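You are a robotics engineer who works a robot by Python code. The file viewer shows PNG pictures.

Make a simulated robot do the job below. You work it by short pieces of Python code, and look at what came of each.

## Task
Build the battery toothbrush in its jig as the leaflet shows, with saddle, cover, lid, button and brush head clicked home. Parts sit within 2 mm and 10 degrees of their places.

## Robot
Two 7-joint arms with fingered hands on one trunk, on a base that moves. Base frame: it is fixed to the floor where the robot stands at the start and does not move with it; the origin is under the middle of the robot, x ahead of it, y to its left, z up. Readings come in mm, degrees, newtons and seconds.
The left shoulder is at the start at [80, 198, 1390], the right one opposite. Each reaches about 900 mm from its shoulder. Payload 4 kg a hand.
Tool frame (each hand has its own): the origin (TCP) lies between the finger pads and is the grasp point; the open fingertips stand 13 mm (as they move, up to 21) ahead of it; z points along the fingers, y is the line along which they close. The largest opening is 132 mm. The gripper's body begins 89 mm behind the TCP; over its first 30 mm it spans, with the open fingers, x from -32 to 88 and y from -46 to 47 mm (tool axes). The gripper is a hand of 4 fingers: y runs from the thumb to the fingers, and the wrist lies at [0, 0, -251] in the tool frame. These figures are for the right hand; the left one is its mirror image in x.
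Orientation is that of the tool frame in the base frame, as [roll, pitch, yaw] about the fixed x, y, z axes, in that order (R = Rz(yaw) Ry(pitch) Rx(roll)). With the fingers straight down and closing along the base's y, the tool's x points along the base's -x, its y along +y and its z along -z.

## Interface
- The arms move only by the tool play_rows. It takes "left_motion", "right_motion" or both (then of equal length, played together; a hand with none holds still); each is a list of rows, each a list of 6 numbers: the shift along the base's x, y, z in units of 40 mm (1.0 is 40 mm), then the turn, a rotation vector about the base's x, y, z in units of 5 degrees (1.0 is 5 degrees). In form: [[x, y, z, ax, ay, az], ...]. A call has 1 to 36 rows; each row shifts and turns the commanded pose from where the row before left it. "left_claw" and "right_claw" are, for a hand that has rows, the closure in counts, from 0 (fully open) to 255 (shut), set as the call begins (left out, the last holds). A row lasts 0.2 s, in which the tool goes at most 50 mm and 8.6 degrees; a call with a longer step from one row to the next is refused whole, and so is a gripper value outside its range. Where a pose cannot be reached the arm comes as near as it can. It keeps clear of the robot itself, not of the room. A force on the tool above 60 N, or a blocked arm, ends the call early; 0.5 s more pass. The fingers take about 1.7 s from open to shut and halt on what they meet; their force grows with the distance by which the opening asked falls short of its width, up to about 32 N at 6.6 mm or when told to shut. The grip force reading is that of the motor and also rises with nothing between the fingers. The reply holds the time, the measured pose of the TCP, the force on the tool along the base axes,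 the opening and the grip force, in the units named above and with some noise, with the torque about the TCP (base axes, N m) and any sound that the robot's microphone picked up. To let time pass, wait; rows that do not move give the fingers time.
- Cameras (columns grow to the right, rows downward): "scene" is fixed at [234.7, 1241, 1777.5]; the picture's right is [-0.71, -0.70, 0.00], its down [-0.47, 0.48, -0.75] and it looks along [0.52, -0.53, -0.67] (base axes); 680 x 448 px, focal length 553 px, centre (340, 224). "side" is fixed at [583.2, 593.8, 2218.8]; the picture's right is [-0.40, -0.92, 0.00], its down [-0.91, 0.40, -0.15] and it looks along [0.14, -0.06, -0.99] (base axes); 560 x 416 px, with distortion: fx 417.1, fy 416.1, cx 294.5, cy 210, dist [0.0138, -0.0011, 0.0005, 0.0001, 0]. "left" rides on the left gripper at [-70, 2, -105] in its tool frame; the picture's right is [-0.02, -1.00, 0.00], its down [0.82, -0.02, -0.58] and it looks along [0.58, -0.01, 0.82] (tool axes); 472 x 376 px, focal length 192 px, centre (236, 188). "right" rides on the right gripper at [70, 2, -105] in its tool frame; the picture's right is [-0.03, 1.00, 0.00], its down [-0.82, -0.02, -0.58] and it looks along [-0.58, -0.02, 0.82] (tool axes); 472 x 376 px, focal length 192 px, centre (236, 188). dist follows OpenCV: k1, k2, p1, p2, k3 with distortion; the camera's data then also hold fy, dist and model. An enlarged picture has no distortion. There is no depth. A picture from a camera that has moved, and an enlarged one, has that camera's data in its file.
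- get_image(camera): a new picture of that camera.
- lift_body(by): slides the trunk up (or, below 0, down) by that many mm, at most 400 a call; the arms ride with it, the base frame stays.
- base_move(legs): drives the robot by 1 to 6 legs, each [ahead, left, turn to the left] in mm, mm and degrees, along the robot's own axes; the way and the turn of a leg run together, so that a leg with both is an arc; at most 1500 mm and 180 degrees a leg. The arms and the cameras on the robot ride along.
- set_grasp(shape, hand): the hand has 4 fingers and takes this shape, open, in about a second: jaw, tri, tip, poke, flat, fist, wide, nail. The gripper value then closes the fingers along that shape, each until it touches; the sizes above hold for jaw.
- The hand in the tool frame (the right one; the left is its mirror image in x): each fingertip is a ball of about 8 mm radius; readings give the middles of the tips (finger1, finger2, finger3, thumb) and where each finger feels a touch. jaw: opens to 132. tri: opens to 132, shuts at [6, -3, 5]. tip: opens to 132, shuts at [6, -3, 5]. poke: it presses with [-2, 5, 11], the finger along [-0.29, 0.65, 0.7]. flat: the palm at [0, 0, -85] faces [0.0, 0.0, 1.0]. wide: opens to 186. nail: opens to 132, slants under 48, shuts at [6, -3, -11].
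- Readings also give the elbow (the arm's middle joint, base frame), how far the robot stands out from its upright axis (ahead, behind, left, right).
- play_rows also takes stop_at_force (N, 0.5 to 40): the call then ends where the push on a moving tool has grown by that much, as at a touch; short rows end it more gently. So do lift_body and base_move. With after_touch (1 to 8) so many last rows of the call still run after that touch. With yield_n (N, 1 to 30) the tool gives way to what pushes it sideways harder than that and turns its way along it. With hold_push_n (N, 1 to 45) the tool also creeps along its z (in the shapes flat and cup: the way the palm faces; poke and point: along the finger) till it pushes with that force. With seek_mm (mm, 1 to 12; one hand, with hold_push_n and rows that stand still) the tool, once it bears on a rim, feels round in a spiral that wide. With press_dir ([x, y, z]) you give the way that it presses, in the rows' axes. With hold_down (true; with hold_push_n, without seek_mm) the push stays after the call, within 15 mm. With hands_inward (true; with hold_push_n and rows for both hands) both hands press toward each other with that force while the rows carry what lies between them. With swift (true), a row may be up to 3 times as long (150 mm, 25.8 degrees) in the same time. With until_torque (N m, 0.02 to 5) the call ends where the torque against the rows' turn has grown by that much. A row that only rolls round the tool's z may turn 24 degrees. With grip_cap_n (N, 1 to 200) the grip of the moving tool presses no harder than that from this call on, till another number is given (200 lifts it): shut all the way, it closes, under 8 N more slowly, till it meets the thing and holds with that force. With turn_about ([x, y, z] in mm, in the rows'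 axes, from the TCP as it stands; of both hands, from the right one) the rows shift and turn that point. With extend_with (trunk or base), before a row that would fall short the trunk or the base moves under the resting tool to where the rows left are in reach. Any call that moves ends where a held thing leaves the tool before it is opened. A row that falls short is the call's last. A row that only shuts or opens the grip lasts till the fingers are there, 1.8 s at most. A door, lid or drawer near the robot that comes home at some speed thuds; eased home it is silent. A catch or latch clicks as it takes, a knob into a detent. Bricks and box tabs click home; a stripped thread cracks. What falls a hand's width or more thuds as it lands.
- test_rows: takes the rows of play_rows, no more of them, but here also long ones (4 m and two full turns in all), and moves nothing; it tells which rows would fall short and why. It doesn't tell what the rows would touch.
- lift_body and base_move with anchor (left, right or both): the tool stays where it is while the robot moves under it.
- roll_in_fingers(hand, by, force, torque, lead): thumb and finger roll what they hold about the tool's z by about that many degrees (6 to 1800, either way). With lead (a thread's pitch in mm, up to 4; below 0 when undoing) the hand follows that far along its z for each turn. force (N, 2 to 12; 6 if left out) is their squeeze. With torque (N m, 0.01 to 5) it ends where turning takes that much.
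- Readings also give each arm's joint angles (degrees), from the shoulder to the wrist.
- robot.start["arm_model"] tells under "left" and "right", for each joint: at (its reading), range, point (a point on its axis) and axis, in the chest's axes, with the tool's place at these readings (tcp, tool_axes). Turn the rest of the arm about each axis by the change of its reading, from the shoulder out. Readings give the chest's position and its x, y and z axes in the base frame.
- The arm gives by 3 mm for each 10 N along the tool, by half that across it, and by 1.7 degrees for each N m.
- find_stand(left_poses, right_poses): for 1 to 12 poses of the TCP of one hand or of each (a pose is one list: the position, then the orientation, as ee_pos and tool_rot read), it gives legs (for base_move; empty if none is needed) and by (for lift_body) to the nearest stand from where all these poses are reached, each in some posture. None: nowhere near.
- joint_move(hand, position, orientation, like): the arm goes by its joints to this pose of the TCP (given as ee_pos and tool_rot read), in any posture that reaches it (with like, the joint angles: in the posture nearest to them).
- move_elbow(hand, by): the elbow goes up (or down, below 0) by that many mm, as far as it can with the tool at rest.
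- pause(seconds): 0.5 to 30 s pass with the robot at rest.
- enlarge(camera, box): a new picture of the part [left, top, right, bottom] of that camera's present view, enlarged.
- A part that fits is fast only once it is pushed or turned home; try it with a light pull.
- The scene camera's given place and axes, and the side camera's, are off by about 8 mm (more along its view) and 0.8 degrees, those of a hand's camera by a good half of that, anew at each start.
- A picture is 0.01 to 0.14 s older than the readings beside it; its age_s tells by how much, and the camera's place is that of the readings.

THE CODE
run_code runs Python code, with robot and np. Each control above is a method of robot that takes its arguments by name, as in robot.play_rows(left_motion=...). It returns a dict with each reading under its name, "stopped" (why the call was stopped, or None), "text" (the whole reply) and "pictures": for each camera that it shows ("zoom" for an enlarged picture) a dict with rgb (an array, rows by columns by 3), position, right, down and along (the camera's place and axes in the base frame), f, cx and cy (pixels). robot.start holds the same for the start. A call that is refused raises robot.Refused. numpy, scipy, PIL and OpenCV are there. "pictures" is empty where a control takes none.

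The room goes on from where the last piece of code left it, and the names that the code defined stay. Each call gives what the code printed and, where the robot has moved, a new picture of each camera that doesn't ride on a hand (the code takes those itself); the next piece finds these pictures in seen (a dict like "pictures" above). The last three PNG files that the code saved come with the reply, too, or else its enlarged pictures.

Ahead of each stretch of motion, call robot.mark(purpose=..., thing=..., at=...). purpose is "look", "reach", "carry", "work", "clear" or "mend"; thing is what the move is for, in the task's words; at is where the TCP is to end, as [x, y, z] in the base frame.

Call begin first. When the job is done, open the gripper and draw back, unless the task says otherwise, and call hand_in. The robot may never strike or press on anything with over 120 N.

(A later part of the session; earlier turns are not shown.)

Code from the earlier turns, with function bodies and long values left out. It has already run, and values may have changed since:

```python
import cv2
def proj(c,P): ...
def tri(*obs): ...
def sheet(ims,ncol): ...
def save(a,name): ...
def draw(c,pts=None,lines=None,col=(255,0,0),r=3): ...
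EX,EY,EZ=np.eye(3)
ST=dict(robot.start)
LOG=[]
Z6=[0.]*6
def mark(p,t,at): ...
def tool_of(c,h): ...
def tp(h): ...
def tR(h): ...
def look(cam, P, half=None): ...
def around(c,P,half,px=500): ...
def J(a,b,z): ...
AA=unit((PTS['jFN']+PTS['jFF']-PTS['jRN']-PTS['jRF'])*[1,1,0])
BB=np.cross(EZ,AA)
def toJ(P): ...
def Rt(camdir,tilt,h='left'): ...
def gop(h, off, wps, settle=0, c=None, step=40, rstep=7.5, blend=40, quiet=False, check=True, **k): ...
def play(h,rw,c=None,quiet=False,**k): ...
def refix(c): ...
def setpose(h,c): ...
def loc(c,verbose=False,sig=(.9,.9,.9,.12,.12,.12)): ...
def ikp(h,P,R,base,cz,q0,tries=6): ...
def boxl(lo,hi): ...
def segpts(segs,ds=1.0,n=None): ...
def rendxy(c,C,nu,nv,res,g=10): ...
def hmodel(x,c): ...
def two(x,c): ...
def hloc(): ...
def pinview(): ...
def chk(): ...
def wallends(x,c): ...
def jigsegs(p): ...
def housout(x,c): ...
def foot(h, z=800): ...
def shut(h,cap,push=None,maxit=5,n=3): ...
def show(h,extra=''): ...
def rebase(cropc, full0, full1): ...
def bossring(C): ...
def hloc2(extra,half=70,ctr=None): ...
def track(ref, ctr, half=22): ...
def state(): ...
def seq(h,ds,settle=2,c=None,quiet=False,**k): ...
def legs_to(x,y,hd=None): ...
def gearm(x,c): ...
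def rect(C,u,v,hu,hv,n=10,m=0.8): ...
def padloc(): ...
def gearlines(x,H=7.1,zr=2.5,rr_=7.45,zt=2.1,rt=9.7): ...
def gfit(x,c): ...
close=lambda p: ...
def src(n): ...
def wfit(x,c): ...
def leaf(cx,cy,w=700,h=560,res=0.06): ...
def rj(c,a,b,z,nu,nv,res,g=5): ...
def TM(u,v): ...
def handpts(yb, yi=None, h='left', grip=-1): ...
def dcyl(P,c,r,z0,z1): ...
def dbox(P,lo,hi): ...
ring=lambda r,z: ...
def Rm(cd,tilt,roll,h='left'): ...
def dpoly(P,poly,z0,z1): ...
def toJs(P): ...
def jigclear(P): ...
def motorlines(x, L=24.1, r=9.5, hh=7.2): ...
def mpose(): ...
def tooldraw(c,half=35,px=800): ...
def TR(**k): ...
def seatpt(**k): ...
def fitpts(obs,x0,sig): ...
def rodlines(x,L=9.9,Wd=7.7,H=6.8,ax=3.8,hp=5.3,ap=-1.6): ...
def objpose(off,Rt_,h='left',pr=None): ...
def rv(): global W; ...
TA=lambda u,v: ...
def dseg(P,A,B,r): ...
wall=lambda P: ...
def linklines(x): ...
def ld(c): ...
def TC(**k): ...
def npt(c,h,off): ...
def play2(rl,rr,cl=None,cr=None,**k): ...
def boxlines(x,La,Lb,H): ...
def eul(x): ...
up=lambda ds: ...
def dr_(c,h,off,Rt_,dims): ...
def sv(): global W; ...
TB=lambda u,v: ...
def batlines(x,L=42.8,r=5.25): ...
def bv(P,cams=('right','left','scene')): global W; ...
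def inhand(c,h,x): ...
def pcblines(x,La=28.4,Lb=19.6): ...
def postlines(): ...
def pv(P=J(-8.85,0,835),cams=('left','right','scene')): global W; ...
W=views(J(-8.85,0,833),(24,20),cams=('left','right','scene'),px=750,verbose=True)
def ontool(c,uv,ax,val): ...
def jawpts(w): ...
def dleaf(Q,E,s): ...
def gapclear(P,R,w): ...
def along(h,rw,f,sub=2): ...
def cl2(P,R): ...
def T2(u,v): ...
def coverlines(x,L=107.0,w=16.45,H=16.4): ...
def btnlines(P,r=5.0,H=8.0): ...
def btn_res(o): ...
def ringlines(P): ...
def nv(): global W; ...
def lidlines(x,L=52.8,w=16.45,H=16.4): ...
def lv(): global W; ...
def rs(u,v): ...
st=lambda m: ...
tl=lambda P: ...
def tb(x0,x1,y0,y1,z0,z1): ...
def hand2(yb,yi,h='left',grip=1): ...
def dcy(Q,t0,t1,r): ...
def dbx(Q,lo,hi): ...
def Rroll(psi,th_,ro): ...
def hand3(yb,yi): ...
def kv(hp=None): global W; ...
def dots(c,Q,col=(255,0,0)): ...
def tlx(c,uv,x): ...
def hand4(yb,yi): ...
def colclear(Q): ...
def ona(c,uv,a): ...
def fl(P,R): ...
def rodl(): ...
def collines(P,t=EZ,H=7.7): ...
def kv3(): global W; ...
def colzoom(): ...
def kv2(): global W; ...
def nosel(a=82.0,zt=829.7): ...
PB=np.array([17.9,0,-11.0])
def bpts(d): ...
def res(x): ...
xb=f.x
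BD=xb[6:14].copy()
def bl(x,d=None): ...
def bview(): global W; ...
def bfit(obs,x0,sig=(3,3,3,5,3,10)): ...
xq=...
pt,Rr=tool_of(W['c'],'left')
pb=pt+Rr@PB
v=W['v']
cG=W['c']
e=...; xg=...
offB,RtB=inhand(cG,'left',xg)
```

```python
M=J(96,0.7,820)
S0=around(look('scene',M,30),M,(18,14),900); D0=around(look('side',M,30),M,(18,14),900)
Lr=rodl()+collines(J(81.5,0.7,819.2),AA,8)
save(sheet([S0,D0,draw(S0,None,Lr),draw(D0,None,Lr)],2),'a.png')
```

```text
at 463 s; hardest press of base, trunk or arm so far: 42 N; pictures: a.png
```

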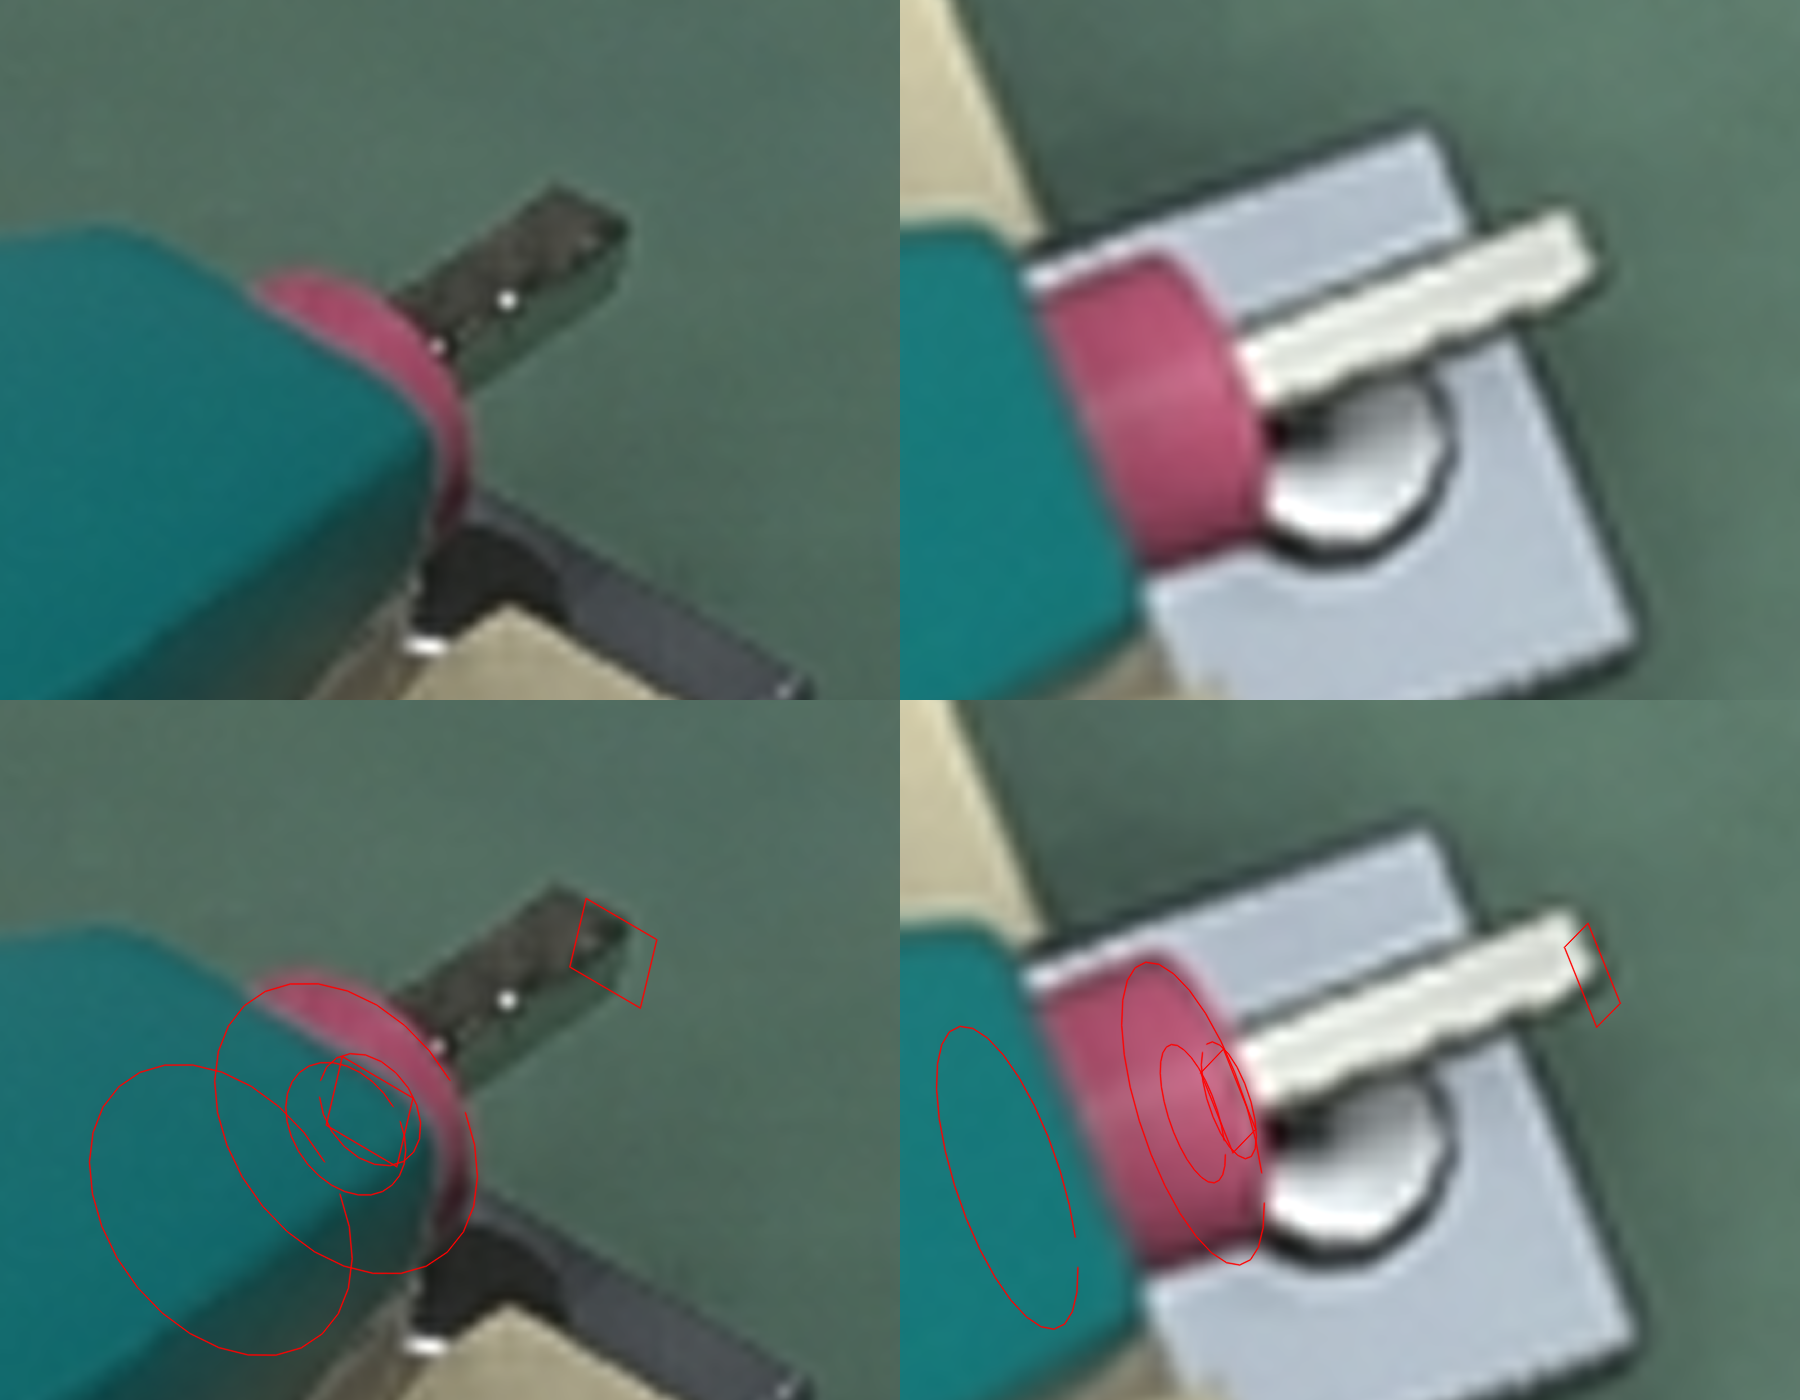

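```python
for u,v_ in (((558,183),(670,207)),((632,224),(701,281))):
    P,e=tri((S0,u),(D0,v_)); print(toJ(P),e)
xt=np.r_[J(113,1.4,820.0),265.5,-0.5,-0.3]
RI=eul(xt)@RtB.T
cur=tp('left')+tR('left')@offB
r=gop('left',offB,[(cur+[4,6,8],None),(J(128,1.4,826),RI),(xt[:3],RI)],settle=2,step=20,blend=14)
def bv2(do=True):
    global W
    cl=look('left',J(40,0,820),110); cl=loc(cl,True)
    if cl['q'][1]>0.7 and do: setpose('left',cl)
    x=objpose(offB,RtB); print('mouth',toJ(x[:3]),x[3:])
    L=bl(x)+rodl(); M=x[:3]-3*AA
    cz=look('left',M,20); p_,R_=tool_of(cz,'left')
    W={'lf':cl,'cz':cz,'l':around(cl,M-6*AA,(26,22),800),'z':around(cz,p_+R_@offB-3*AA,(15,12.7),800),'s':around(look('scene',M,30),M,(22,18),800),'d':around(look('side',M,30),M,(22,18),800)}
    save(sheet([draw(W['l'],None,L),W['z'],draw(W['s'],None,L),draw(W['d'],None,L)],2),'a.png')
bv2()
```

```text
[106.     3.28 821.65] [0.12, 0.12]
[106.18  -0.08 821.51] [0.04, 0.04]
l t 465.5 P [785.13  33.96 817.66] rpy [178.63  22.02  85.54] F [-0.8, -0.4, -0.4] T [-0.02, 0.0, -0.01] w 0.3 g 14.6 stop: None pt [787.24  65.39 820.51]
   > left_mean force: [0.37, -0.27, 0.33]
   > left_touch: [-, [17.2, 4.0, -11.6], [18.7, -4.2, -11.7], -]
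loc left [ 0.17  0.77  0.06 -0.03  0.09  0.03] (138, 1.0, 0.15)
mouth [113.61   1.62 820.49] [-94.66  -0.57  -0.22]
at 466 s; hardest press of base, trunk or arm so far: 42 N; pictures: scene, side, a.png
```

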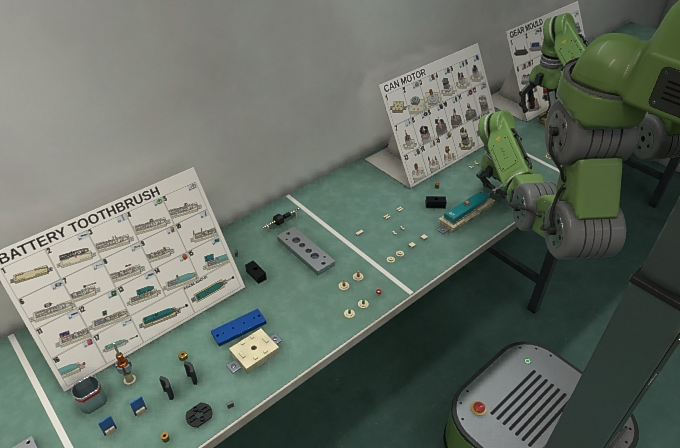

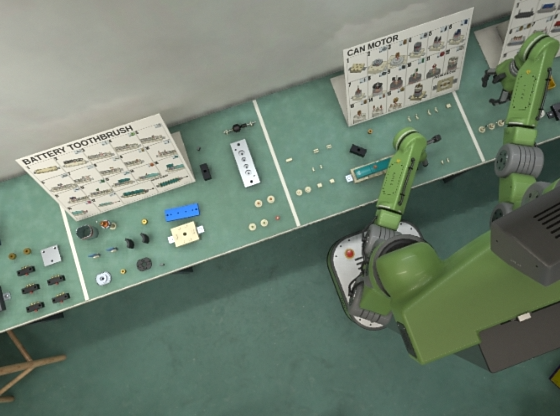

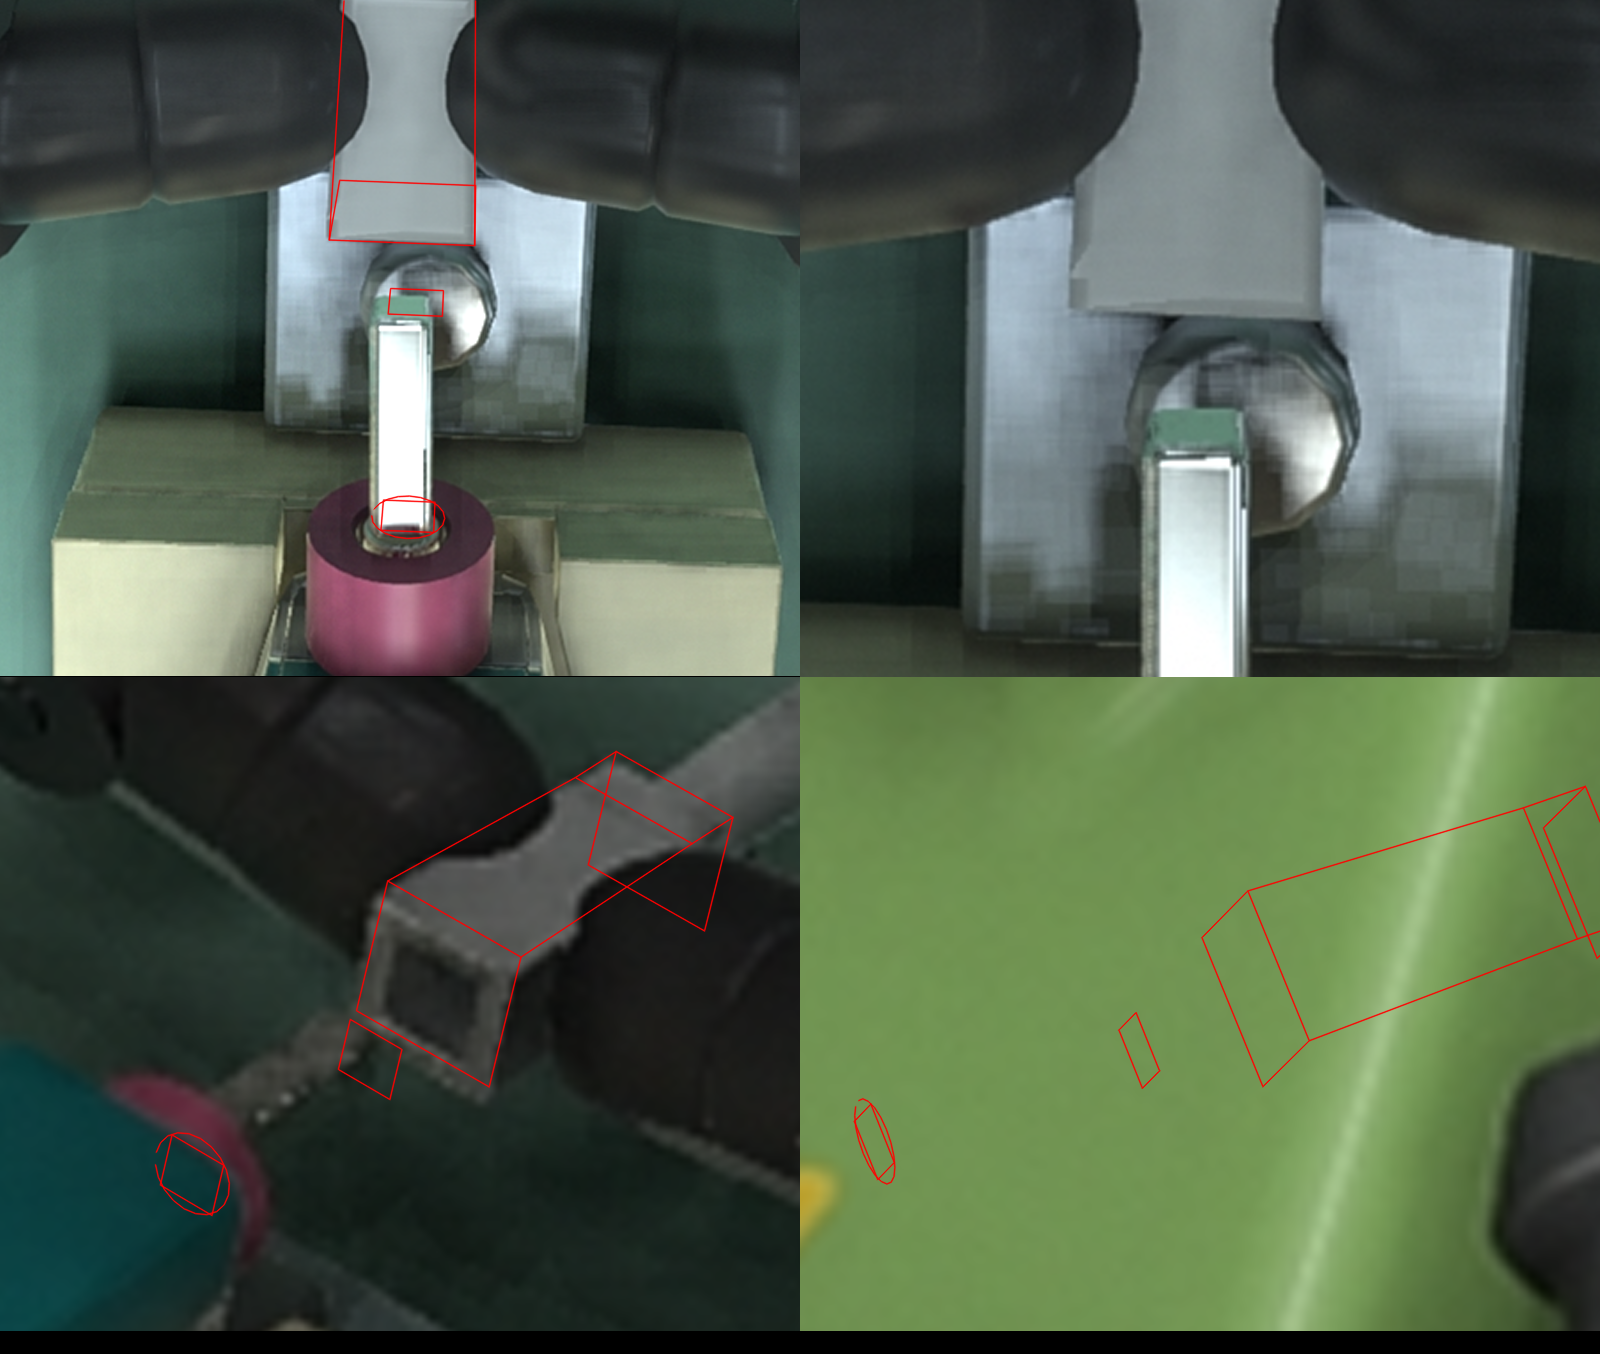

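```python
M=J(110,1.6,820)
S1=around(look('scene',M,20),M,(11,10),900); Lz=around(W['lf'],M,(11,10),900)
cz=refix(W['cz']) if False else W['cz']
save(sheet([cv2.convertScaleAbs(S1['rgb'],alpha=2.0),Lz],2),'a.png')
```

```text
at 466 s; hardest press of base, trunk or arm so far: 42 N; pictures: a.png
```

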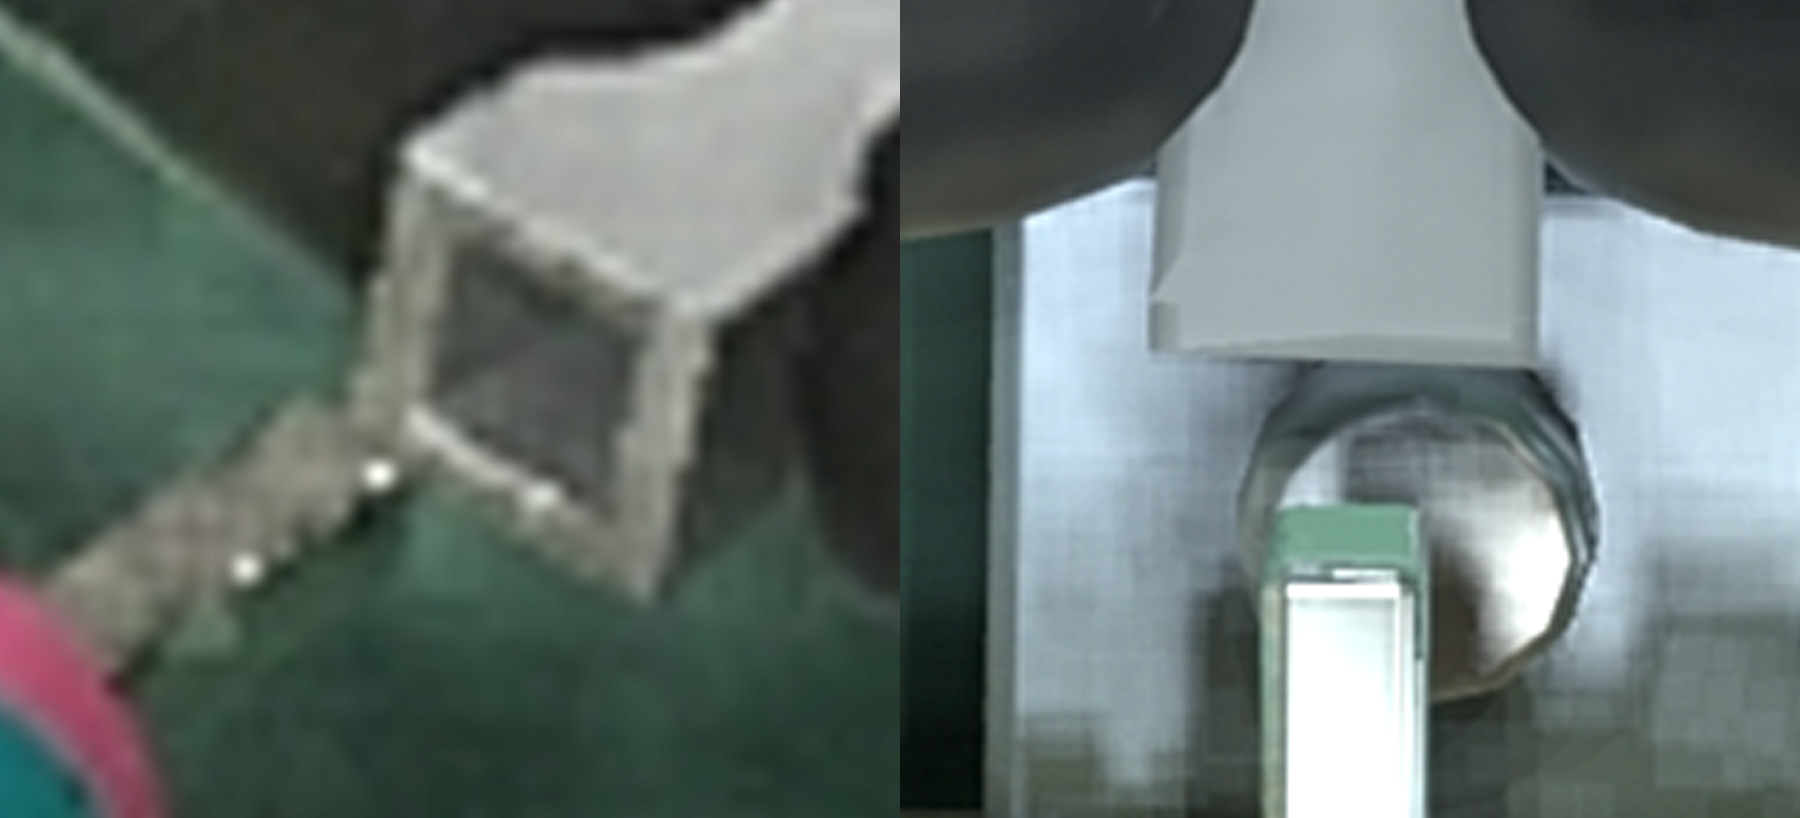

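```python
for n,a_,b_ in (('mtf',(S1,(402,152)),(250,351)),('mtn',(S1,(715,325)),(636,368)),('rtf',(S0,(558,183)),(372,572)),('rtn',(S0,(632,224)),(522,577))):
    P,e=tri(a_,(Lz,b_)); print(n,toJ(P),e)
for n,u in (('mtf',(402,152)),('mtn',(715,325)),('mbn',(648,605)),('mbf',(345,440))): print(n,toJ(ona(S1,u,113.3)))
```

```text
mtf [113.12   6.36 823.67] [0.03, 0.03]
mtn [113.2   -2.86 823.81] [0.07, 0.07]
rtf [106.27   3.46 821.37] [0.09, 0.09]
rtn [106.32  -0.18 821.43] [0.11, 0.11]
mtf [ 228.47 -665.05  823.52]
mtn [ 237.81 -664.25  823.74]
mbn [ 237.84 -664.25  815.06]
mbf [ 228.78 -665.02  814.74]
at 466 s; hardest press of base, trunk or arm so far: 42 N; pictures: none, as the robot has not moved
```

```python
ST.pop('heard',None)
P0=tp('left').copy()
ds=[-3*AA+0.25*EZ-0.1*BB,-3*AA,-2*AA,-2.5*AA-0.15*BB,-3*AA-0.15*BB,-3*AA-0.1*BB,-2*AA,-1.5*AA,-1*AA,-1*AA]
r=seq('left',ds,settle=1,stop_at_force=3)
print(toJ(tp('left'))-toJ(P0))
bv2()
```

```text
l t 467.4 P [786.76  47.85 817.97] rpy [178.45  21.96  85.54] F [0.3, -0.8, 0.3] T [0.02, -0.02, 0.02] w 0.3 g 14.0 stop: stopped in row 7 (left hand): the force on the tool changed by as much as was asked; the commanded pose now lies on the row's line, as far along as the tool got 
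   > left_touch: [-, [17.8, 4.3, -11.6], [19.5, -3.5, -11.5], -]
[-14.67   0.37   0.34]
loc left [ 0.8   1.26  0.68 -0.24  0.09  0.03] (156, 0.97, 0.11)
mouth [ 99.75   1.42 820.41] [-94.6   -0.84  -0.06]
at 467 s; hardest press of base, trunk or arm so far: 42 N; pictures: scene, side, a.png
```

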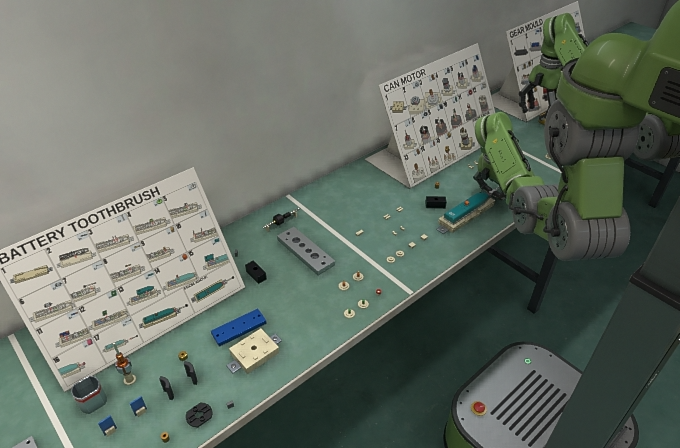

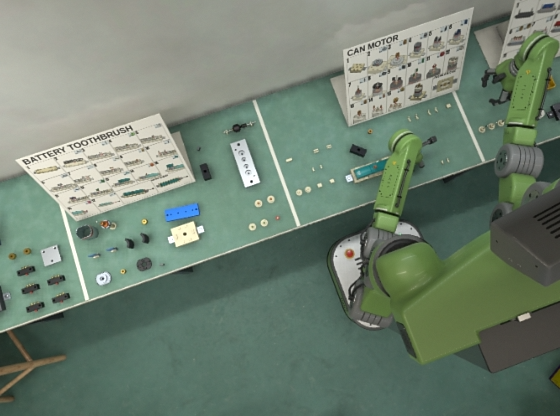

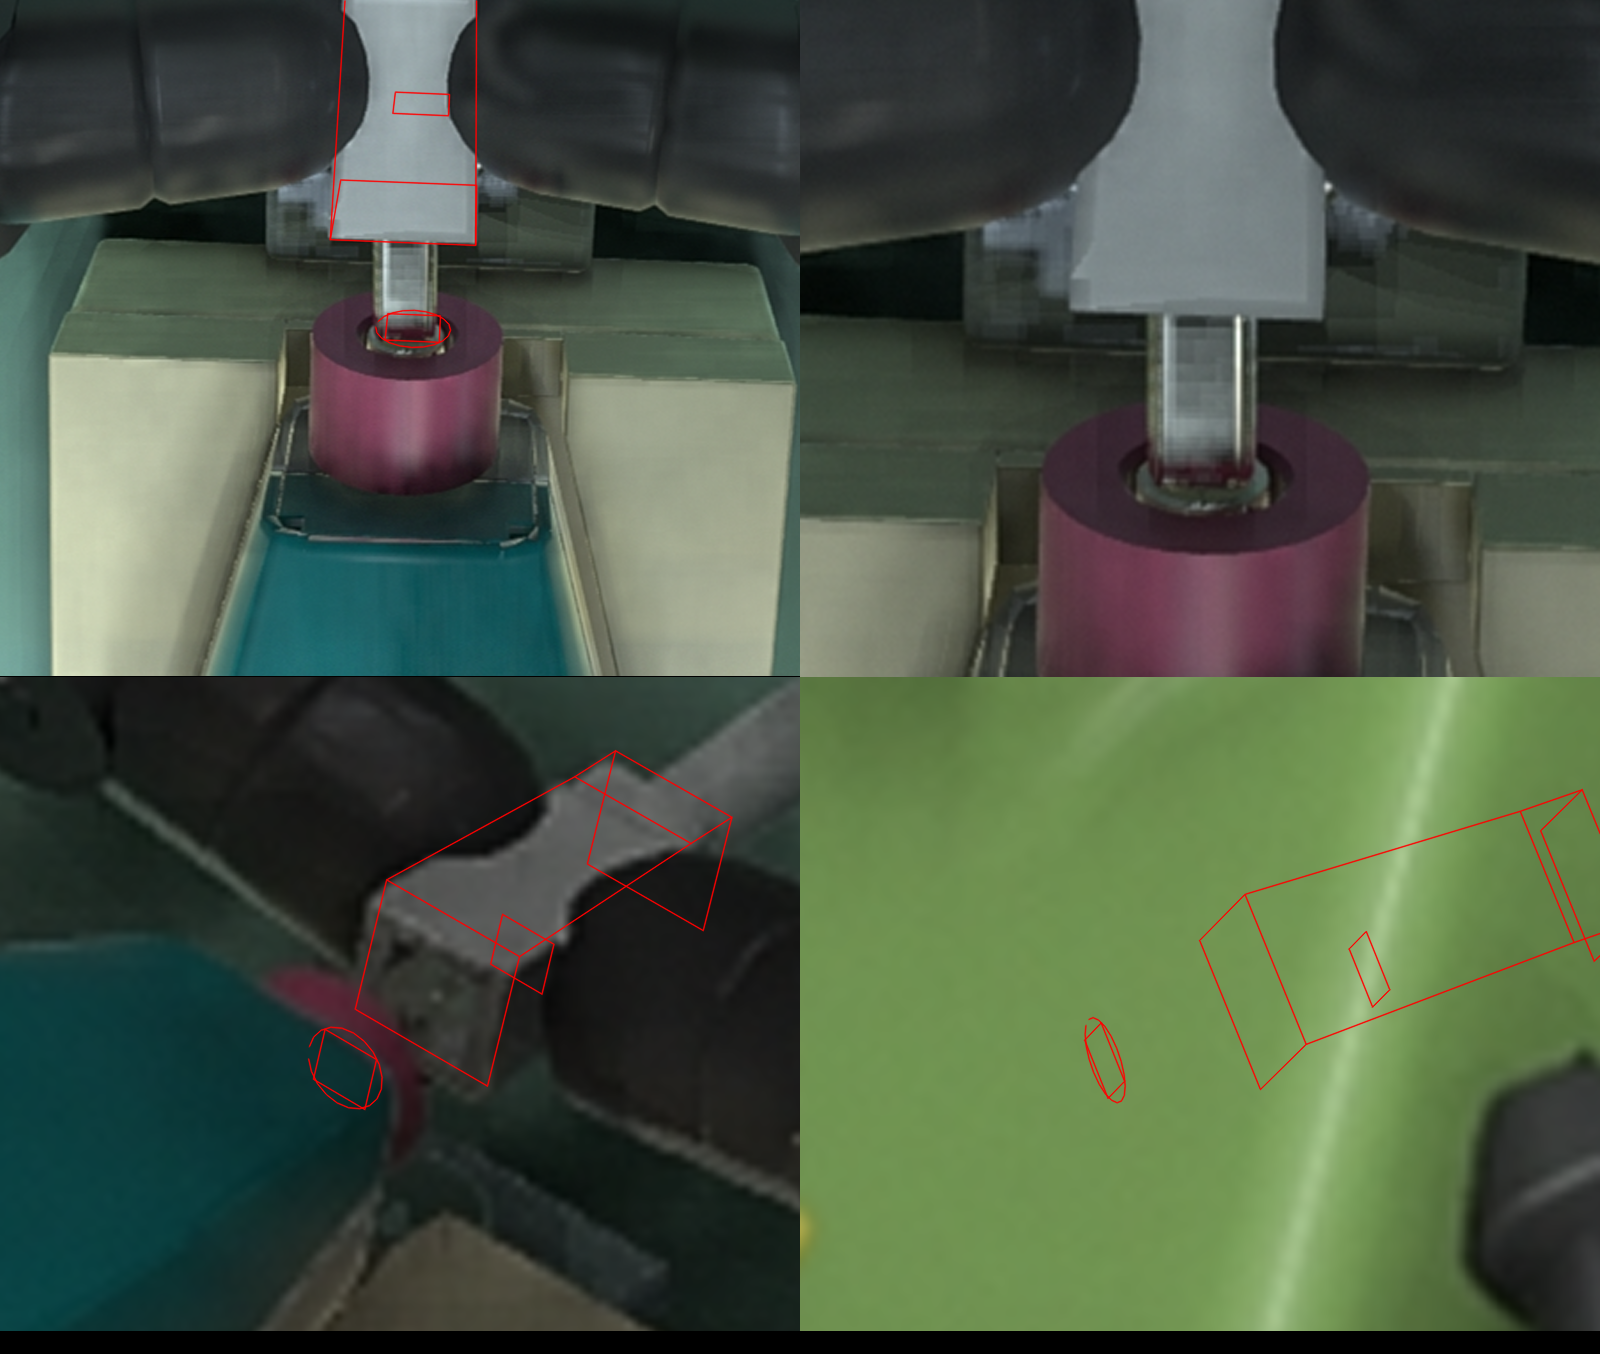

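```python
P0=tp('left').copy()
ds=[-1*AA-0.1*BB,-1*AA-0.1*BB,-1.2*AA,-1.2*AA,-1.2*AA,-1.2*AA,-1*AA,-0.8*AA]
r=seq('left',ds,settle=2,stop_at_force=4)
print(toJ(tp('left'))-toJ(P0), ST.get('heard'))
bv2()
```

```text
l t 469.4 P [785.81  51.41 817.68] rpy [178.65  22.03  85.61] F [-1.0, -1.4, -0.7] T [0.02, -0.01, -0.02] w 0.0 g 13.8 stop: stopped in row 7 (left hand): the force on the tool changed by as much as was asked; the commanded pose now lies on the row's line, as far along as the tool got 
   > left_touch: [-, [17.5, 3.9, -11.5], [18.0, -4.1, -12.3], -]
[-4.27 -0.73  0.28] None
loc left [ 0.34  1.11  0.39 -0.2   0.07  0.08] (156, 0.93, 0.11)
mouth [ 96.17   0.64 820.34] [-94.65  -0.73  -0.27]
at 470 s; hardest press of base, trunk or arm so far: 42 N; pictures: scene, side, a.png
```

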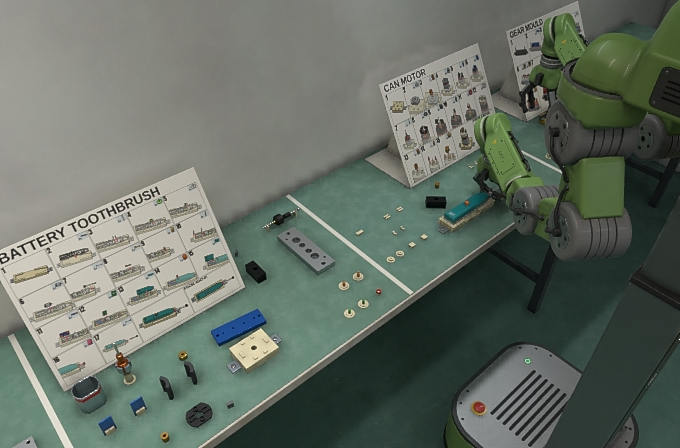

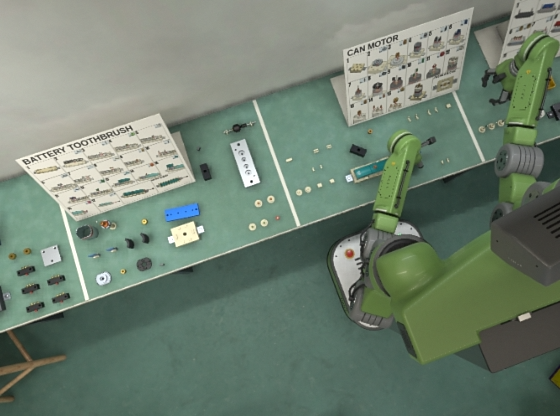

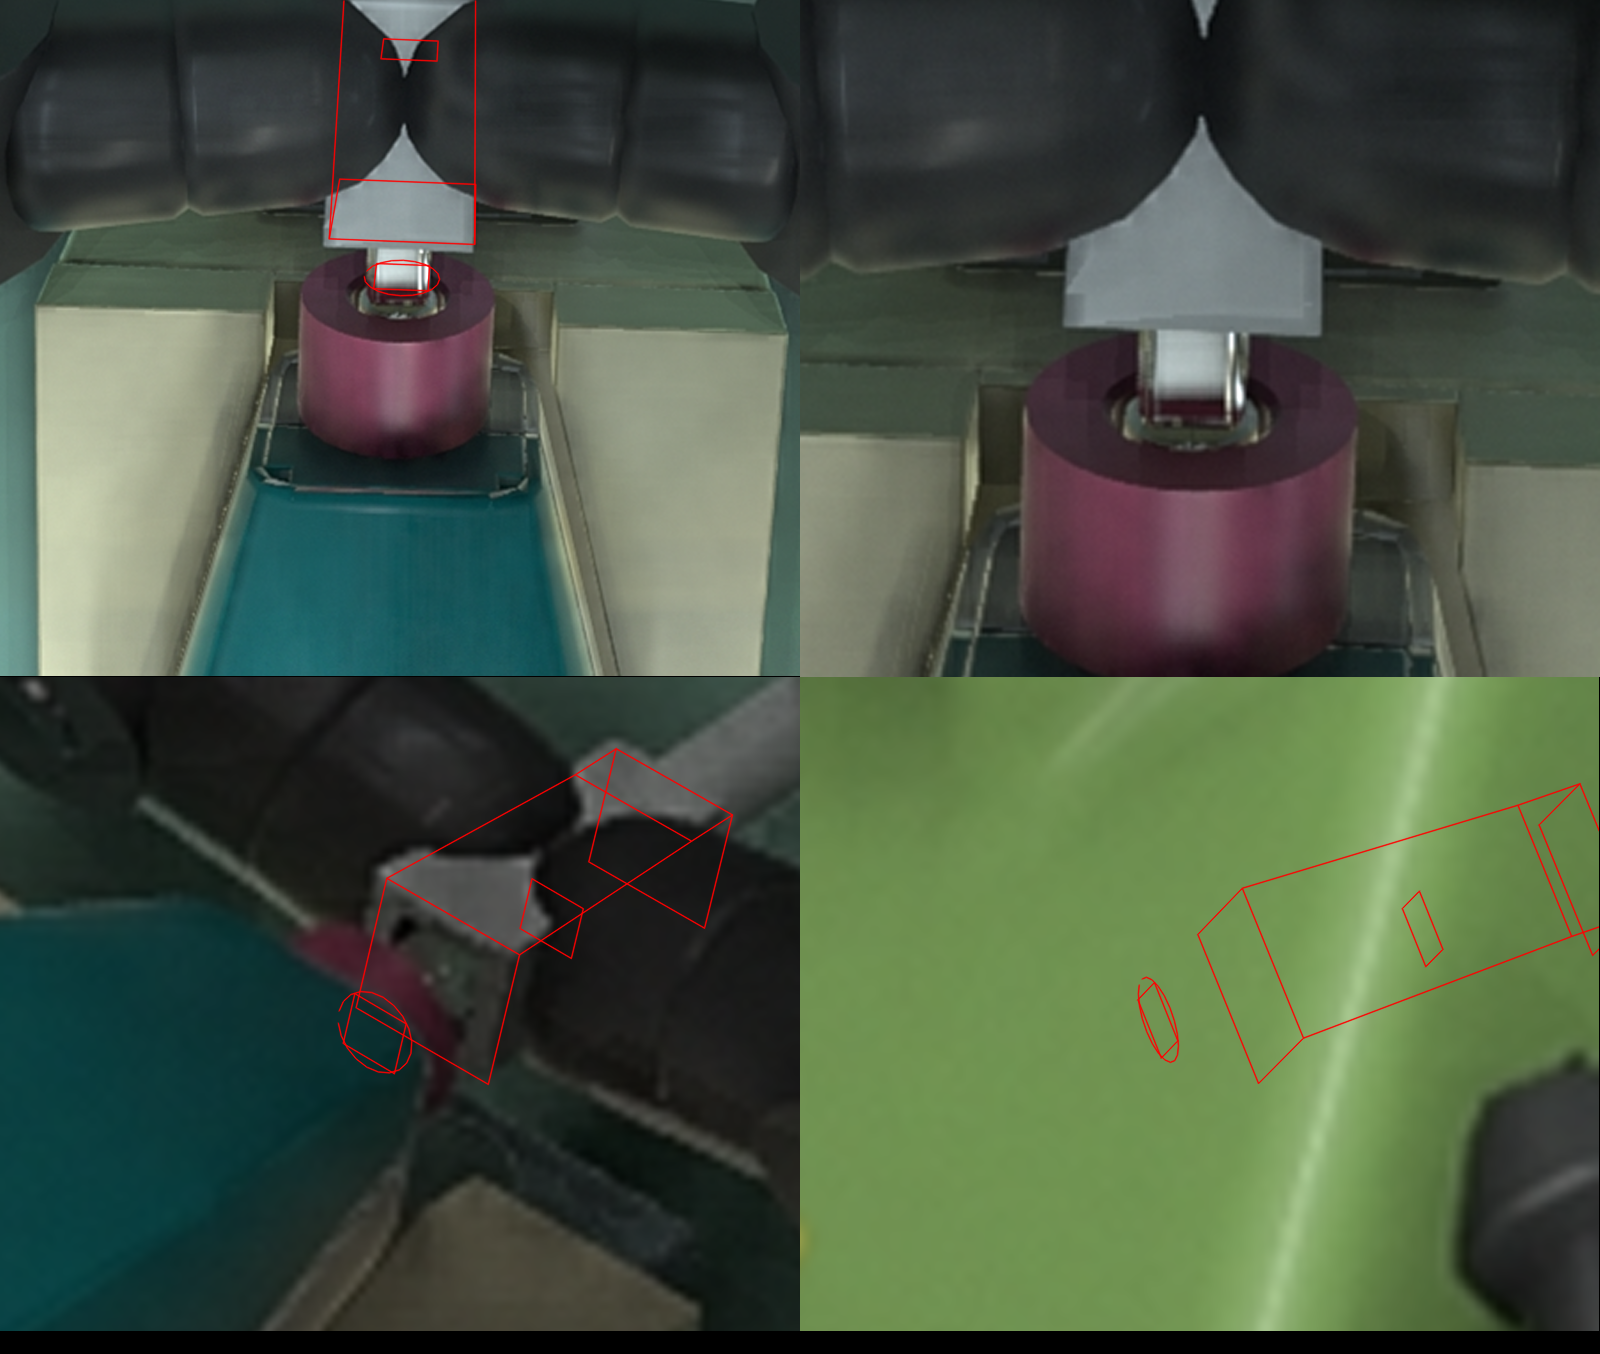

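```python
print(ST['text'])
for l in LOG[-8:]: print(l.get('time'),l.get('left_fingertips'),l.get('left_width'),l.get('left_ft_force'),l.get('left_touch'))
v2=bview()
M=J(120,1,820); s2=around(look('scene',M,50),M,(45,42),1100)
save(sheet([v2,cv2.convertScaleAbs(s2['rgb'],alpha=1.8)],2)[:,:1900] if False else np.hstack([v2['rgb'][:1300],np.vstack([cv2.convertScaleAbs(s2['rgb'],alpha=1.8),np.zeros((1300-s2['rgb'].shape[0],s2['rgb'].shape[1],3),np.uint8)])]),'a.png')
```

```text
time: 469.4
left_ee_pos: [786.7, 51.1, 818.2]
left_tool_rot: [178.7, 22.0, 85.6]
left_ft_force: [-1.0, -1.4, -0.7]
left_ft_torque: [0.02, -0.01, -0.02]
left_width: 0.0
left_grip_force: 13.8
left_shape: nail
left_fingertips: [[-18.1, 4.4, -12.4], [17.5, 7.0, -12.4], [18.1, -7.1, -11.7], [-17.7, -5.5, -13.1]]
left_touch: [-, [17.5, 3.9, -11.5], [18.0, -4.1, -12.3], -]
left_joint angles: [-35.3, -32.5, 82.2, 45.7, 47.0, -97.8, 64.7]
left_elbow: [545.0, 340.4, 1061.6]
right_ee_pos: [859.4, -265.1, 909.3]
right_tool_rot: [-179.9, 0.0, -94.9]
right_ft_force: [0.6, -0.4, -0.5]
right_ft_torque: [-0.02, -0.02, 0.04]
right_width: 44.1
right_grip_force: 0.1
right_shape: jaw
right_fingertips: [[17.8, 30.8, 6.3], [-17.9, 29.0, 5.1], [-17.7, -29.6, 4.7], [18.6, -29.6, 4.5]]
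right_joint angles: [28.7, -4.1, 77.6, 34.9, 127.1, 138.8, -81.2]
right_elbow: [604.9, -101.3, 1099.3]
left joints allow a turn about the tool's z of: [250.0, -110.0]
trunk travel left (down, up): [-690.0, 150.0]
robot x, y, heading: [404.9, 193.4, -4.0]
stands out: [553.0, 275.0, 330.0, 515.0]
chest position: [408.0, 188.9, 1279.4]
chest axes: [[0.9972, -0.0746, -0.0018], [0.0746, 0.9972, 0.0012], [0.0017, -0.0013, 1.0]]
hardest press of base, trunk or arm so far: 42 N
stops so far: 1
stopped in row 7 (left hand): the force on the tool changed by as much as was asked; the commanded pose now lies on the row's line, as far along as the tool got
458.1 [[-18.3, 16.8, -10.7], [18.4, 16.8, -11.5], [18.3, -17.0, -10.7], [-18.5, -16.3, -11.0]] 16.3 [-0.5, -0.3, -0.2] None
459.6 [[-18.3, 16.8, -10.7], [18.4, 16.8, -11.5], [18.3, -17.0, -10.7], [-18.5, -16.3, -11.0]] 16.3 [-0.2, 0.2, -0.3] None
461.6 [[-18.4, 5.0, -11.6], [17.8, 10.7, -11.1], [18.0, -10.2, -10.8], [-18.3, -6.7, -11.3]] 1.1 [0.0, 0.1, 0.2] [None, [19.1, 4.1, -10.5], [19.0, -3.5, -10.9], None]
462.3 [[-18.4, 5.0, -11.6], [17.9, 8.5, -10.9], [18.5, -9.8, -10.1], [-18.3, -5.5, -11.3]] 0.6 [0.2, 0.7, 0.6] [None, [18.2, 4.6, -11.0], [19.7, -4.0, -10.6], None]
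463.4 [[-18.4, 5.0, -11.6], [17.9, 8.5, -10.9], [18.5, -9.8, -10.1], [-18.3, -5.5, -11.3]] 0.3 [0.4, -0.4, 0.0] [None, [17.3, 4.0, -11.3], [19.0, -4.0, -11.6], None]
465.5 [[-18.4, 5.0, -11.6], [17.9, 8.5, -10.9], [18.5, -9.8, -10.1], [-18.3, -5.5, -11.3]] 0.3 [-0.8, -0.4, -0.4] [None, [17.2, 4.0, -11.6], [18.7, -4.2, -11.7], None]
467.4 [[-18.4, 5.0, -11.6], [17.9, 8.5, -10.9], [18.5, -9.8, -10.1], [-18.3, -5.5, -11.3]] 0.3 [0.3, -0.8, 0.3] [None, [17.8, 4.3, -11.6], [19.5, -3.5, -11.5], None]
469.4 [[-18.1, 4.4, -12.4], [17.5, 7.0, -12.4], [18.1, -7.1, -11.7], [-17.7, -5.5, -13.1]] 0.0 [-1.0, -1.4, -0.7] [None, [17.5, 3.9, -11.5], [18.0, -4.1, -12.3], None]
at 470 s; hardest press of base, trunk or arm so far: 42 N; pictures: a.png
```

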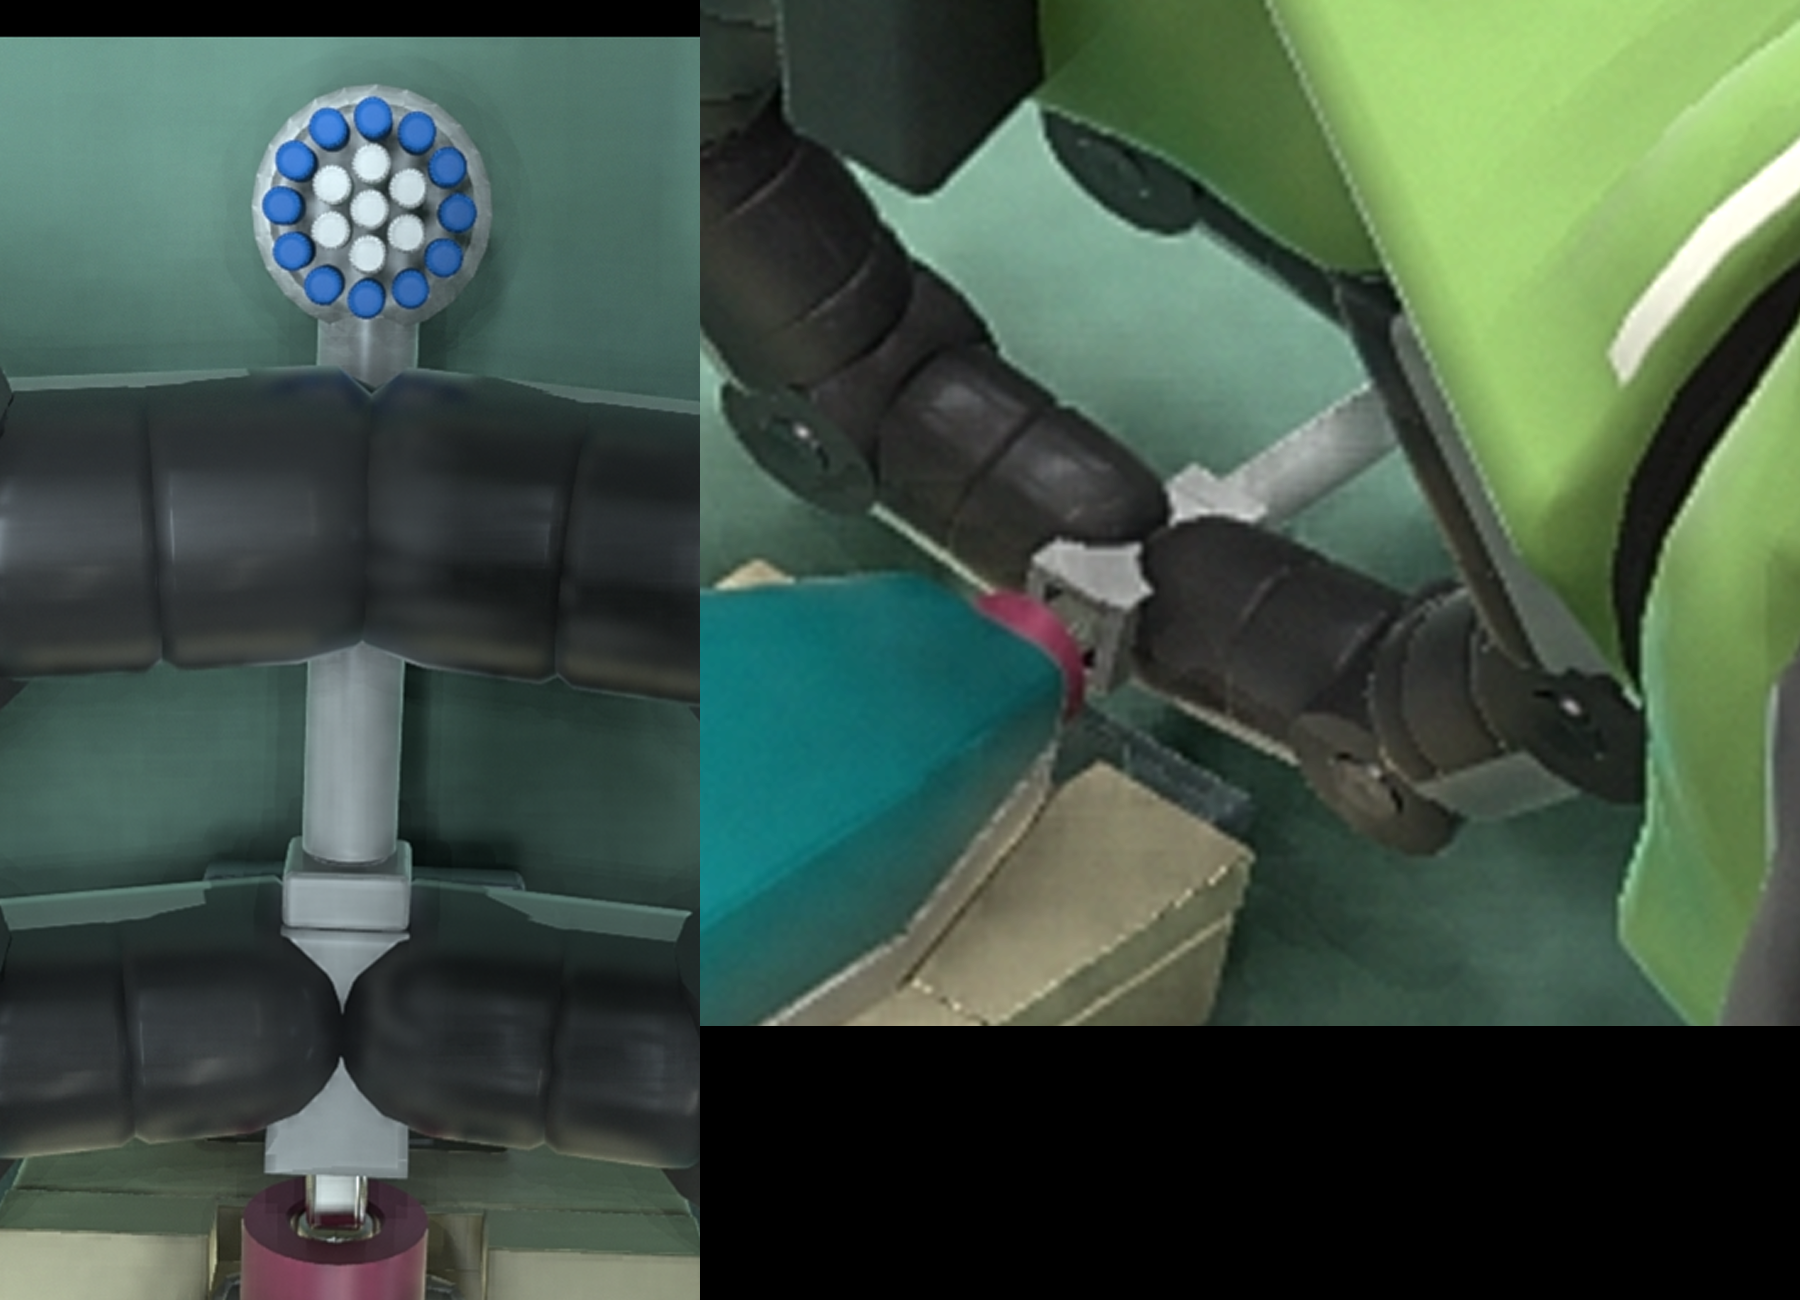

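```python
M=J(95,1,821)
S1=around(look('scene',M,20),M,(11,10),900); Lz=around(W['lf'],M,(11,10),900)
save(sheet([cv2.convertScaleAbs(S1['rgb'],alpha=2.0),Lz],2),'a.png')
```

```text
Traceback (most recent call last):
  File "code315", line 2, in <module>
    S1=around(look('scene',M,20),M,(11,10),900); Lz=around(W['lf'],M,(11,10),900)
                                                           ~^^^^^^
KeyError: 'lf'
at 470 s; hardest press of base, trunk or arm so far: 42 N; pictures: 5921_zoom.png
```

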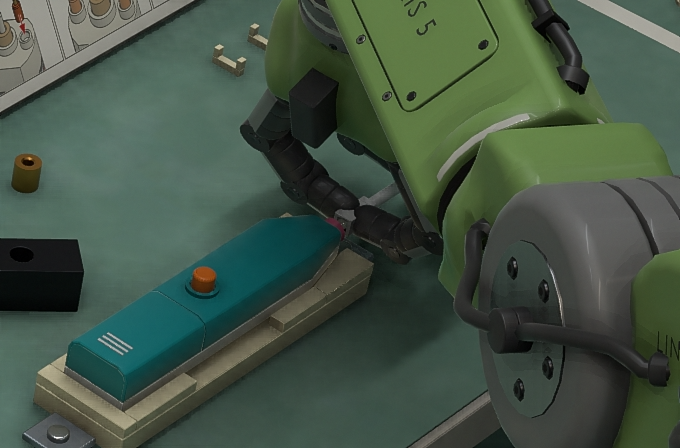

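```python
cl=loc(look('left',J(40,0,820),110),True)
M=J(95,1,821)
S1=around(look('scene',M,20),M,(11,10),900); Lz=around(cl,M,(11,10),900)
save(sheet([cv2.convertScaleAbs(S1['rgb'],alpha=2.0),Lz],2),'a.png')
```

```text
loc left [ 0.2   0.45  0.11 -0.21  0.08  0.08] (156, 0.93, 0.11)
at 470 s; hardest press of base, trunk or arm so far: 42 N; pictures: a.png
```

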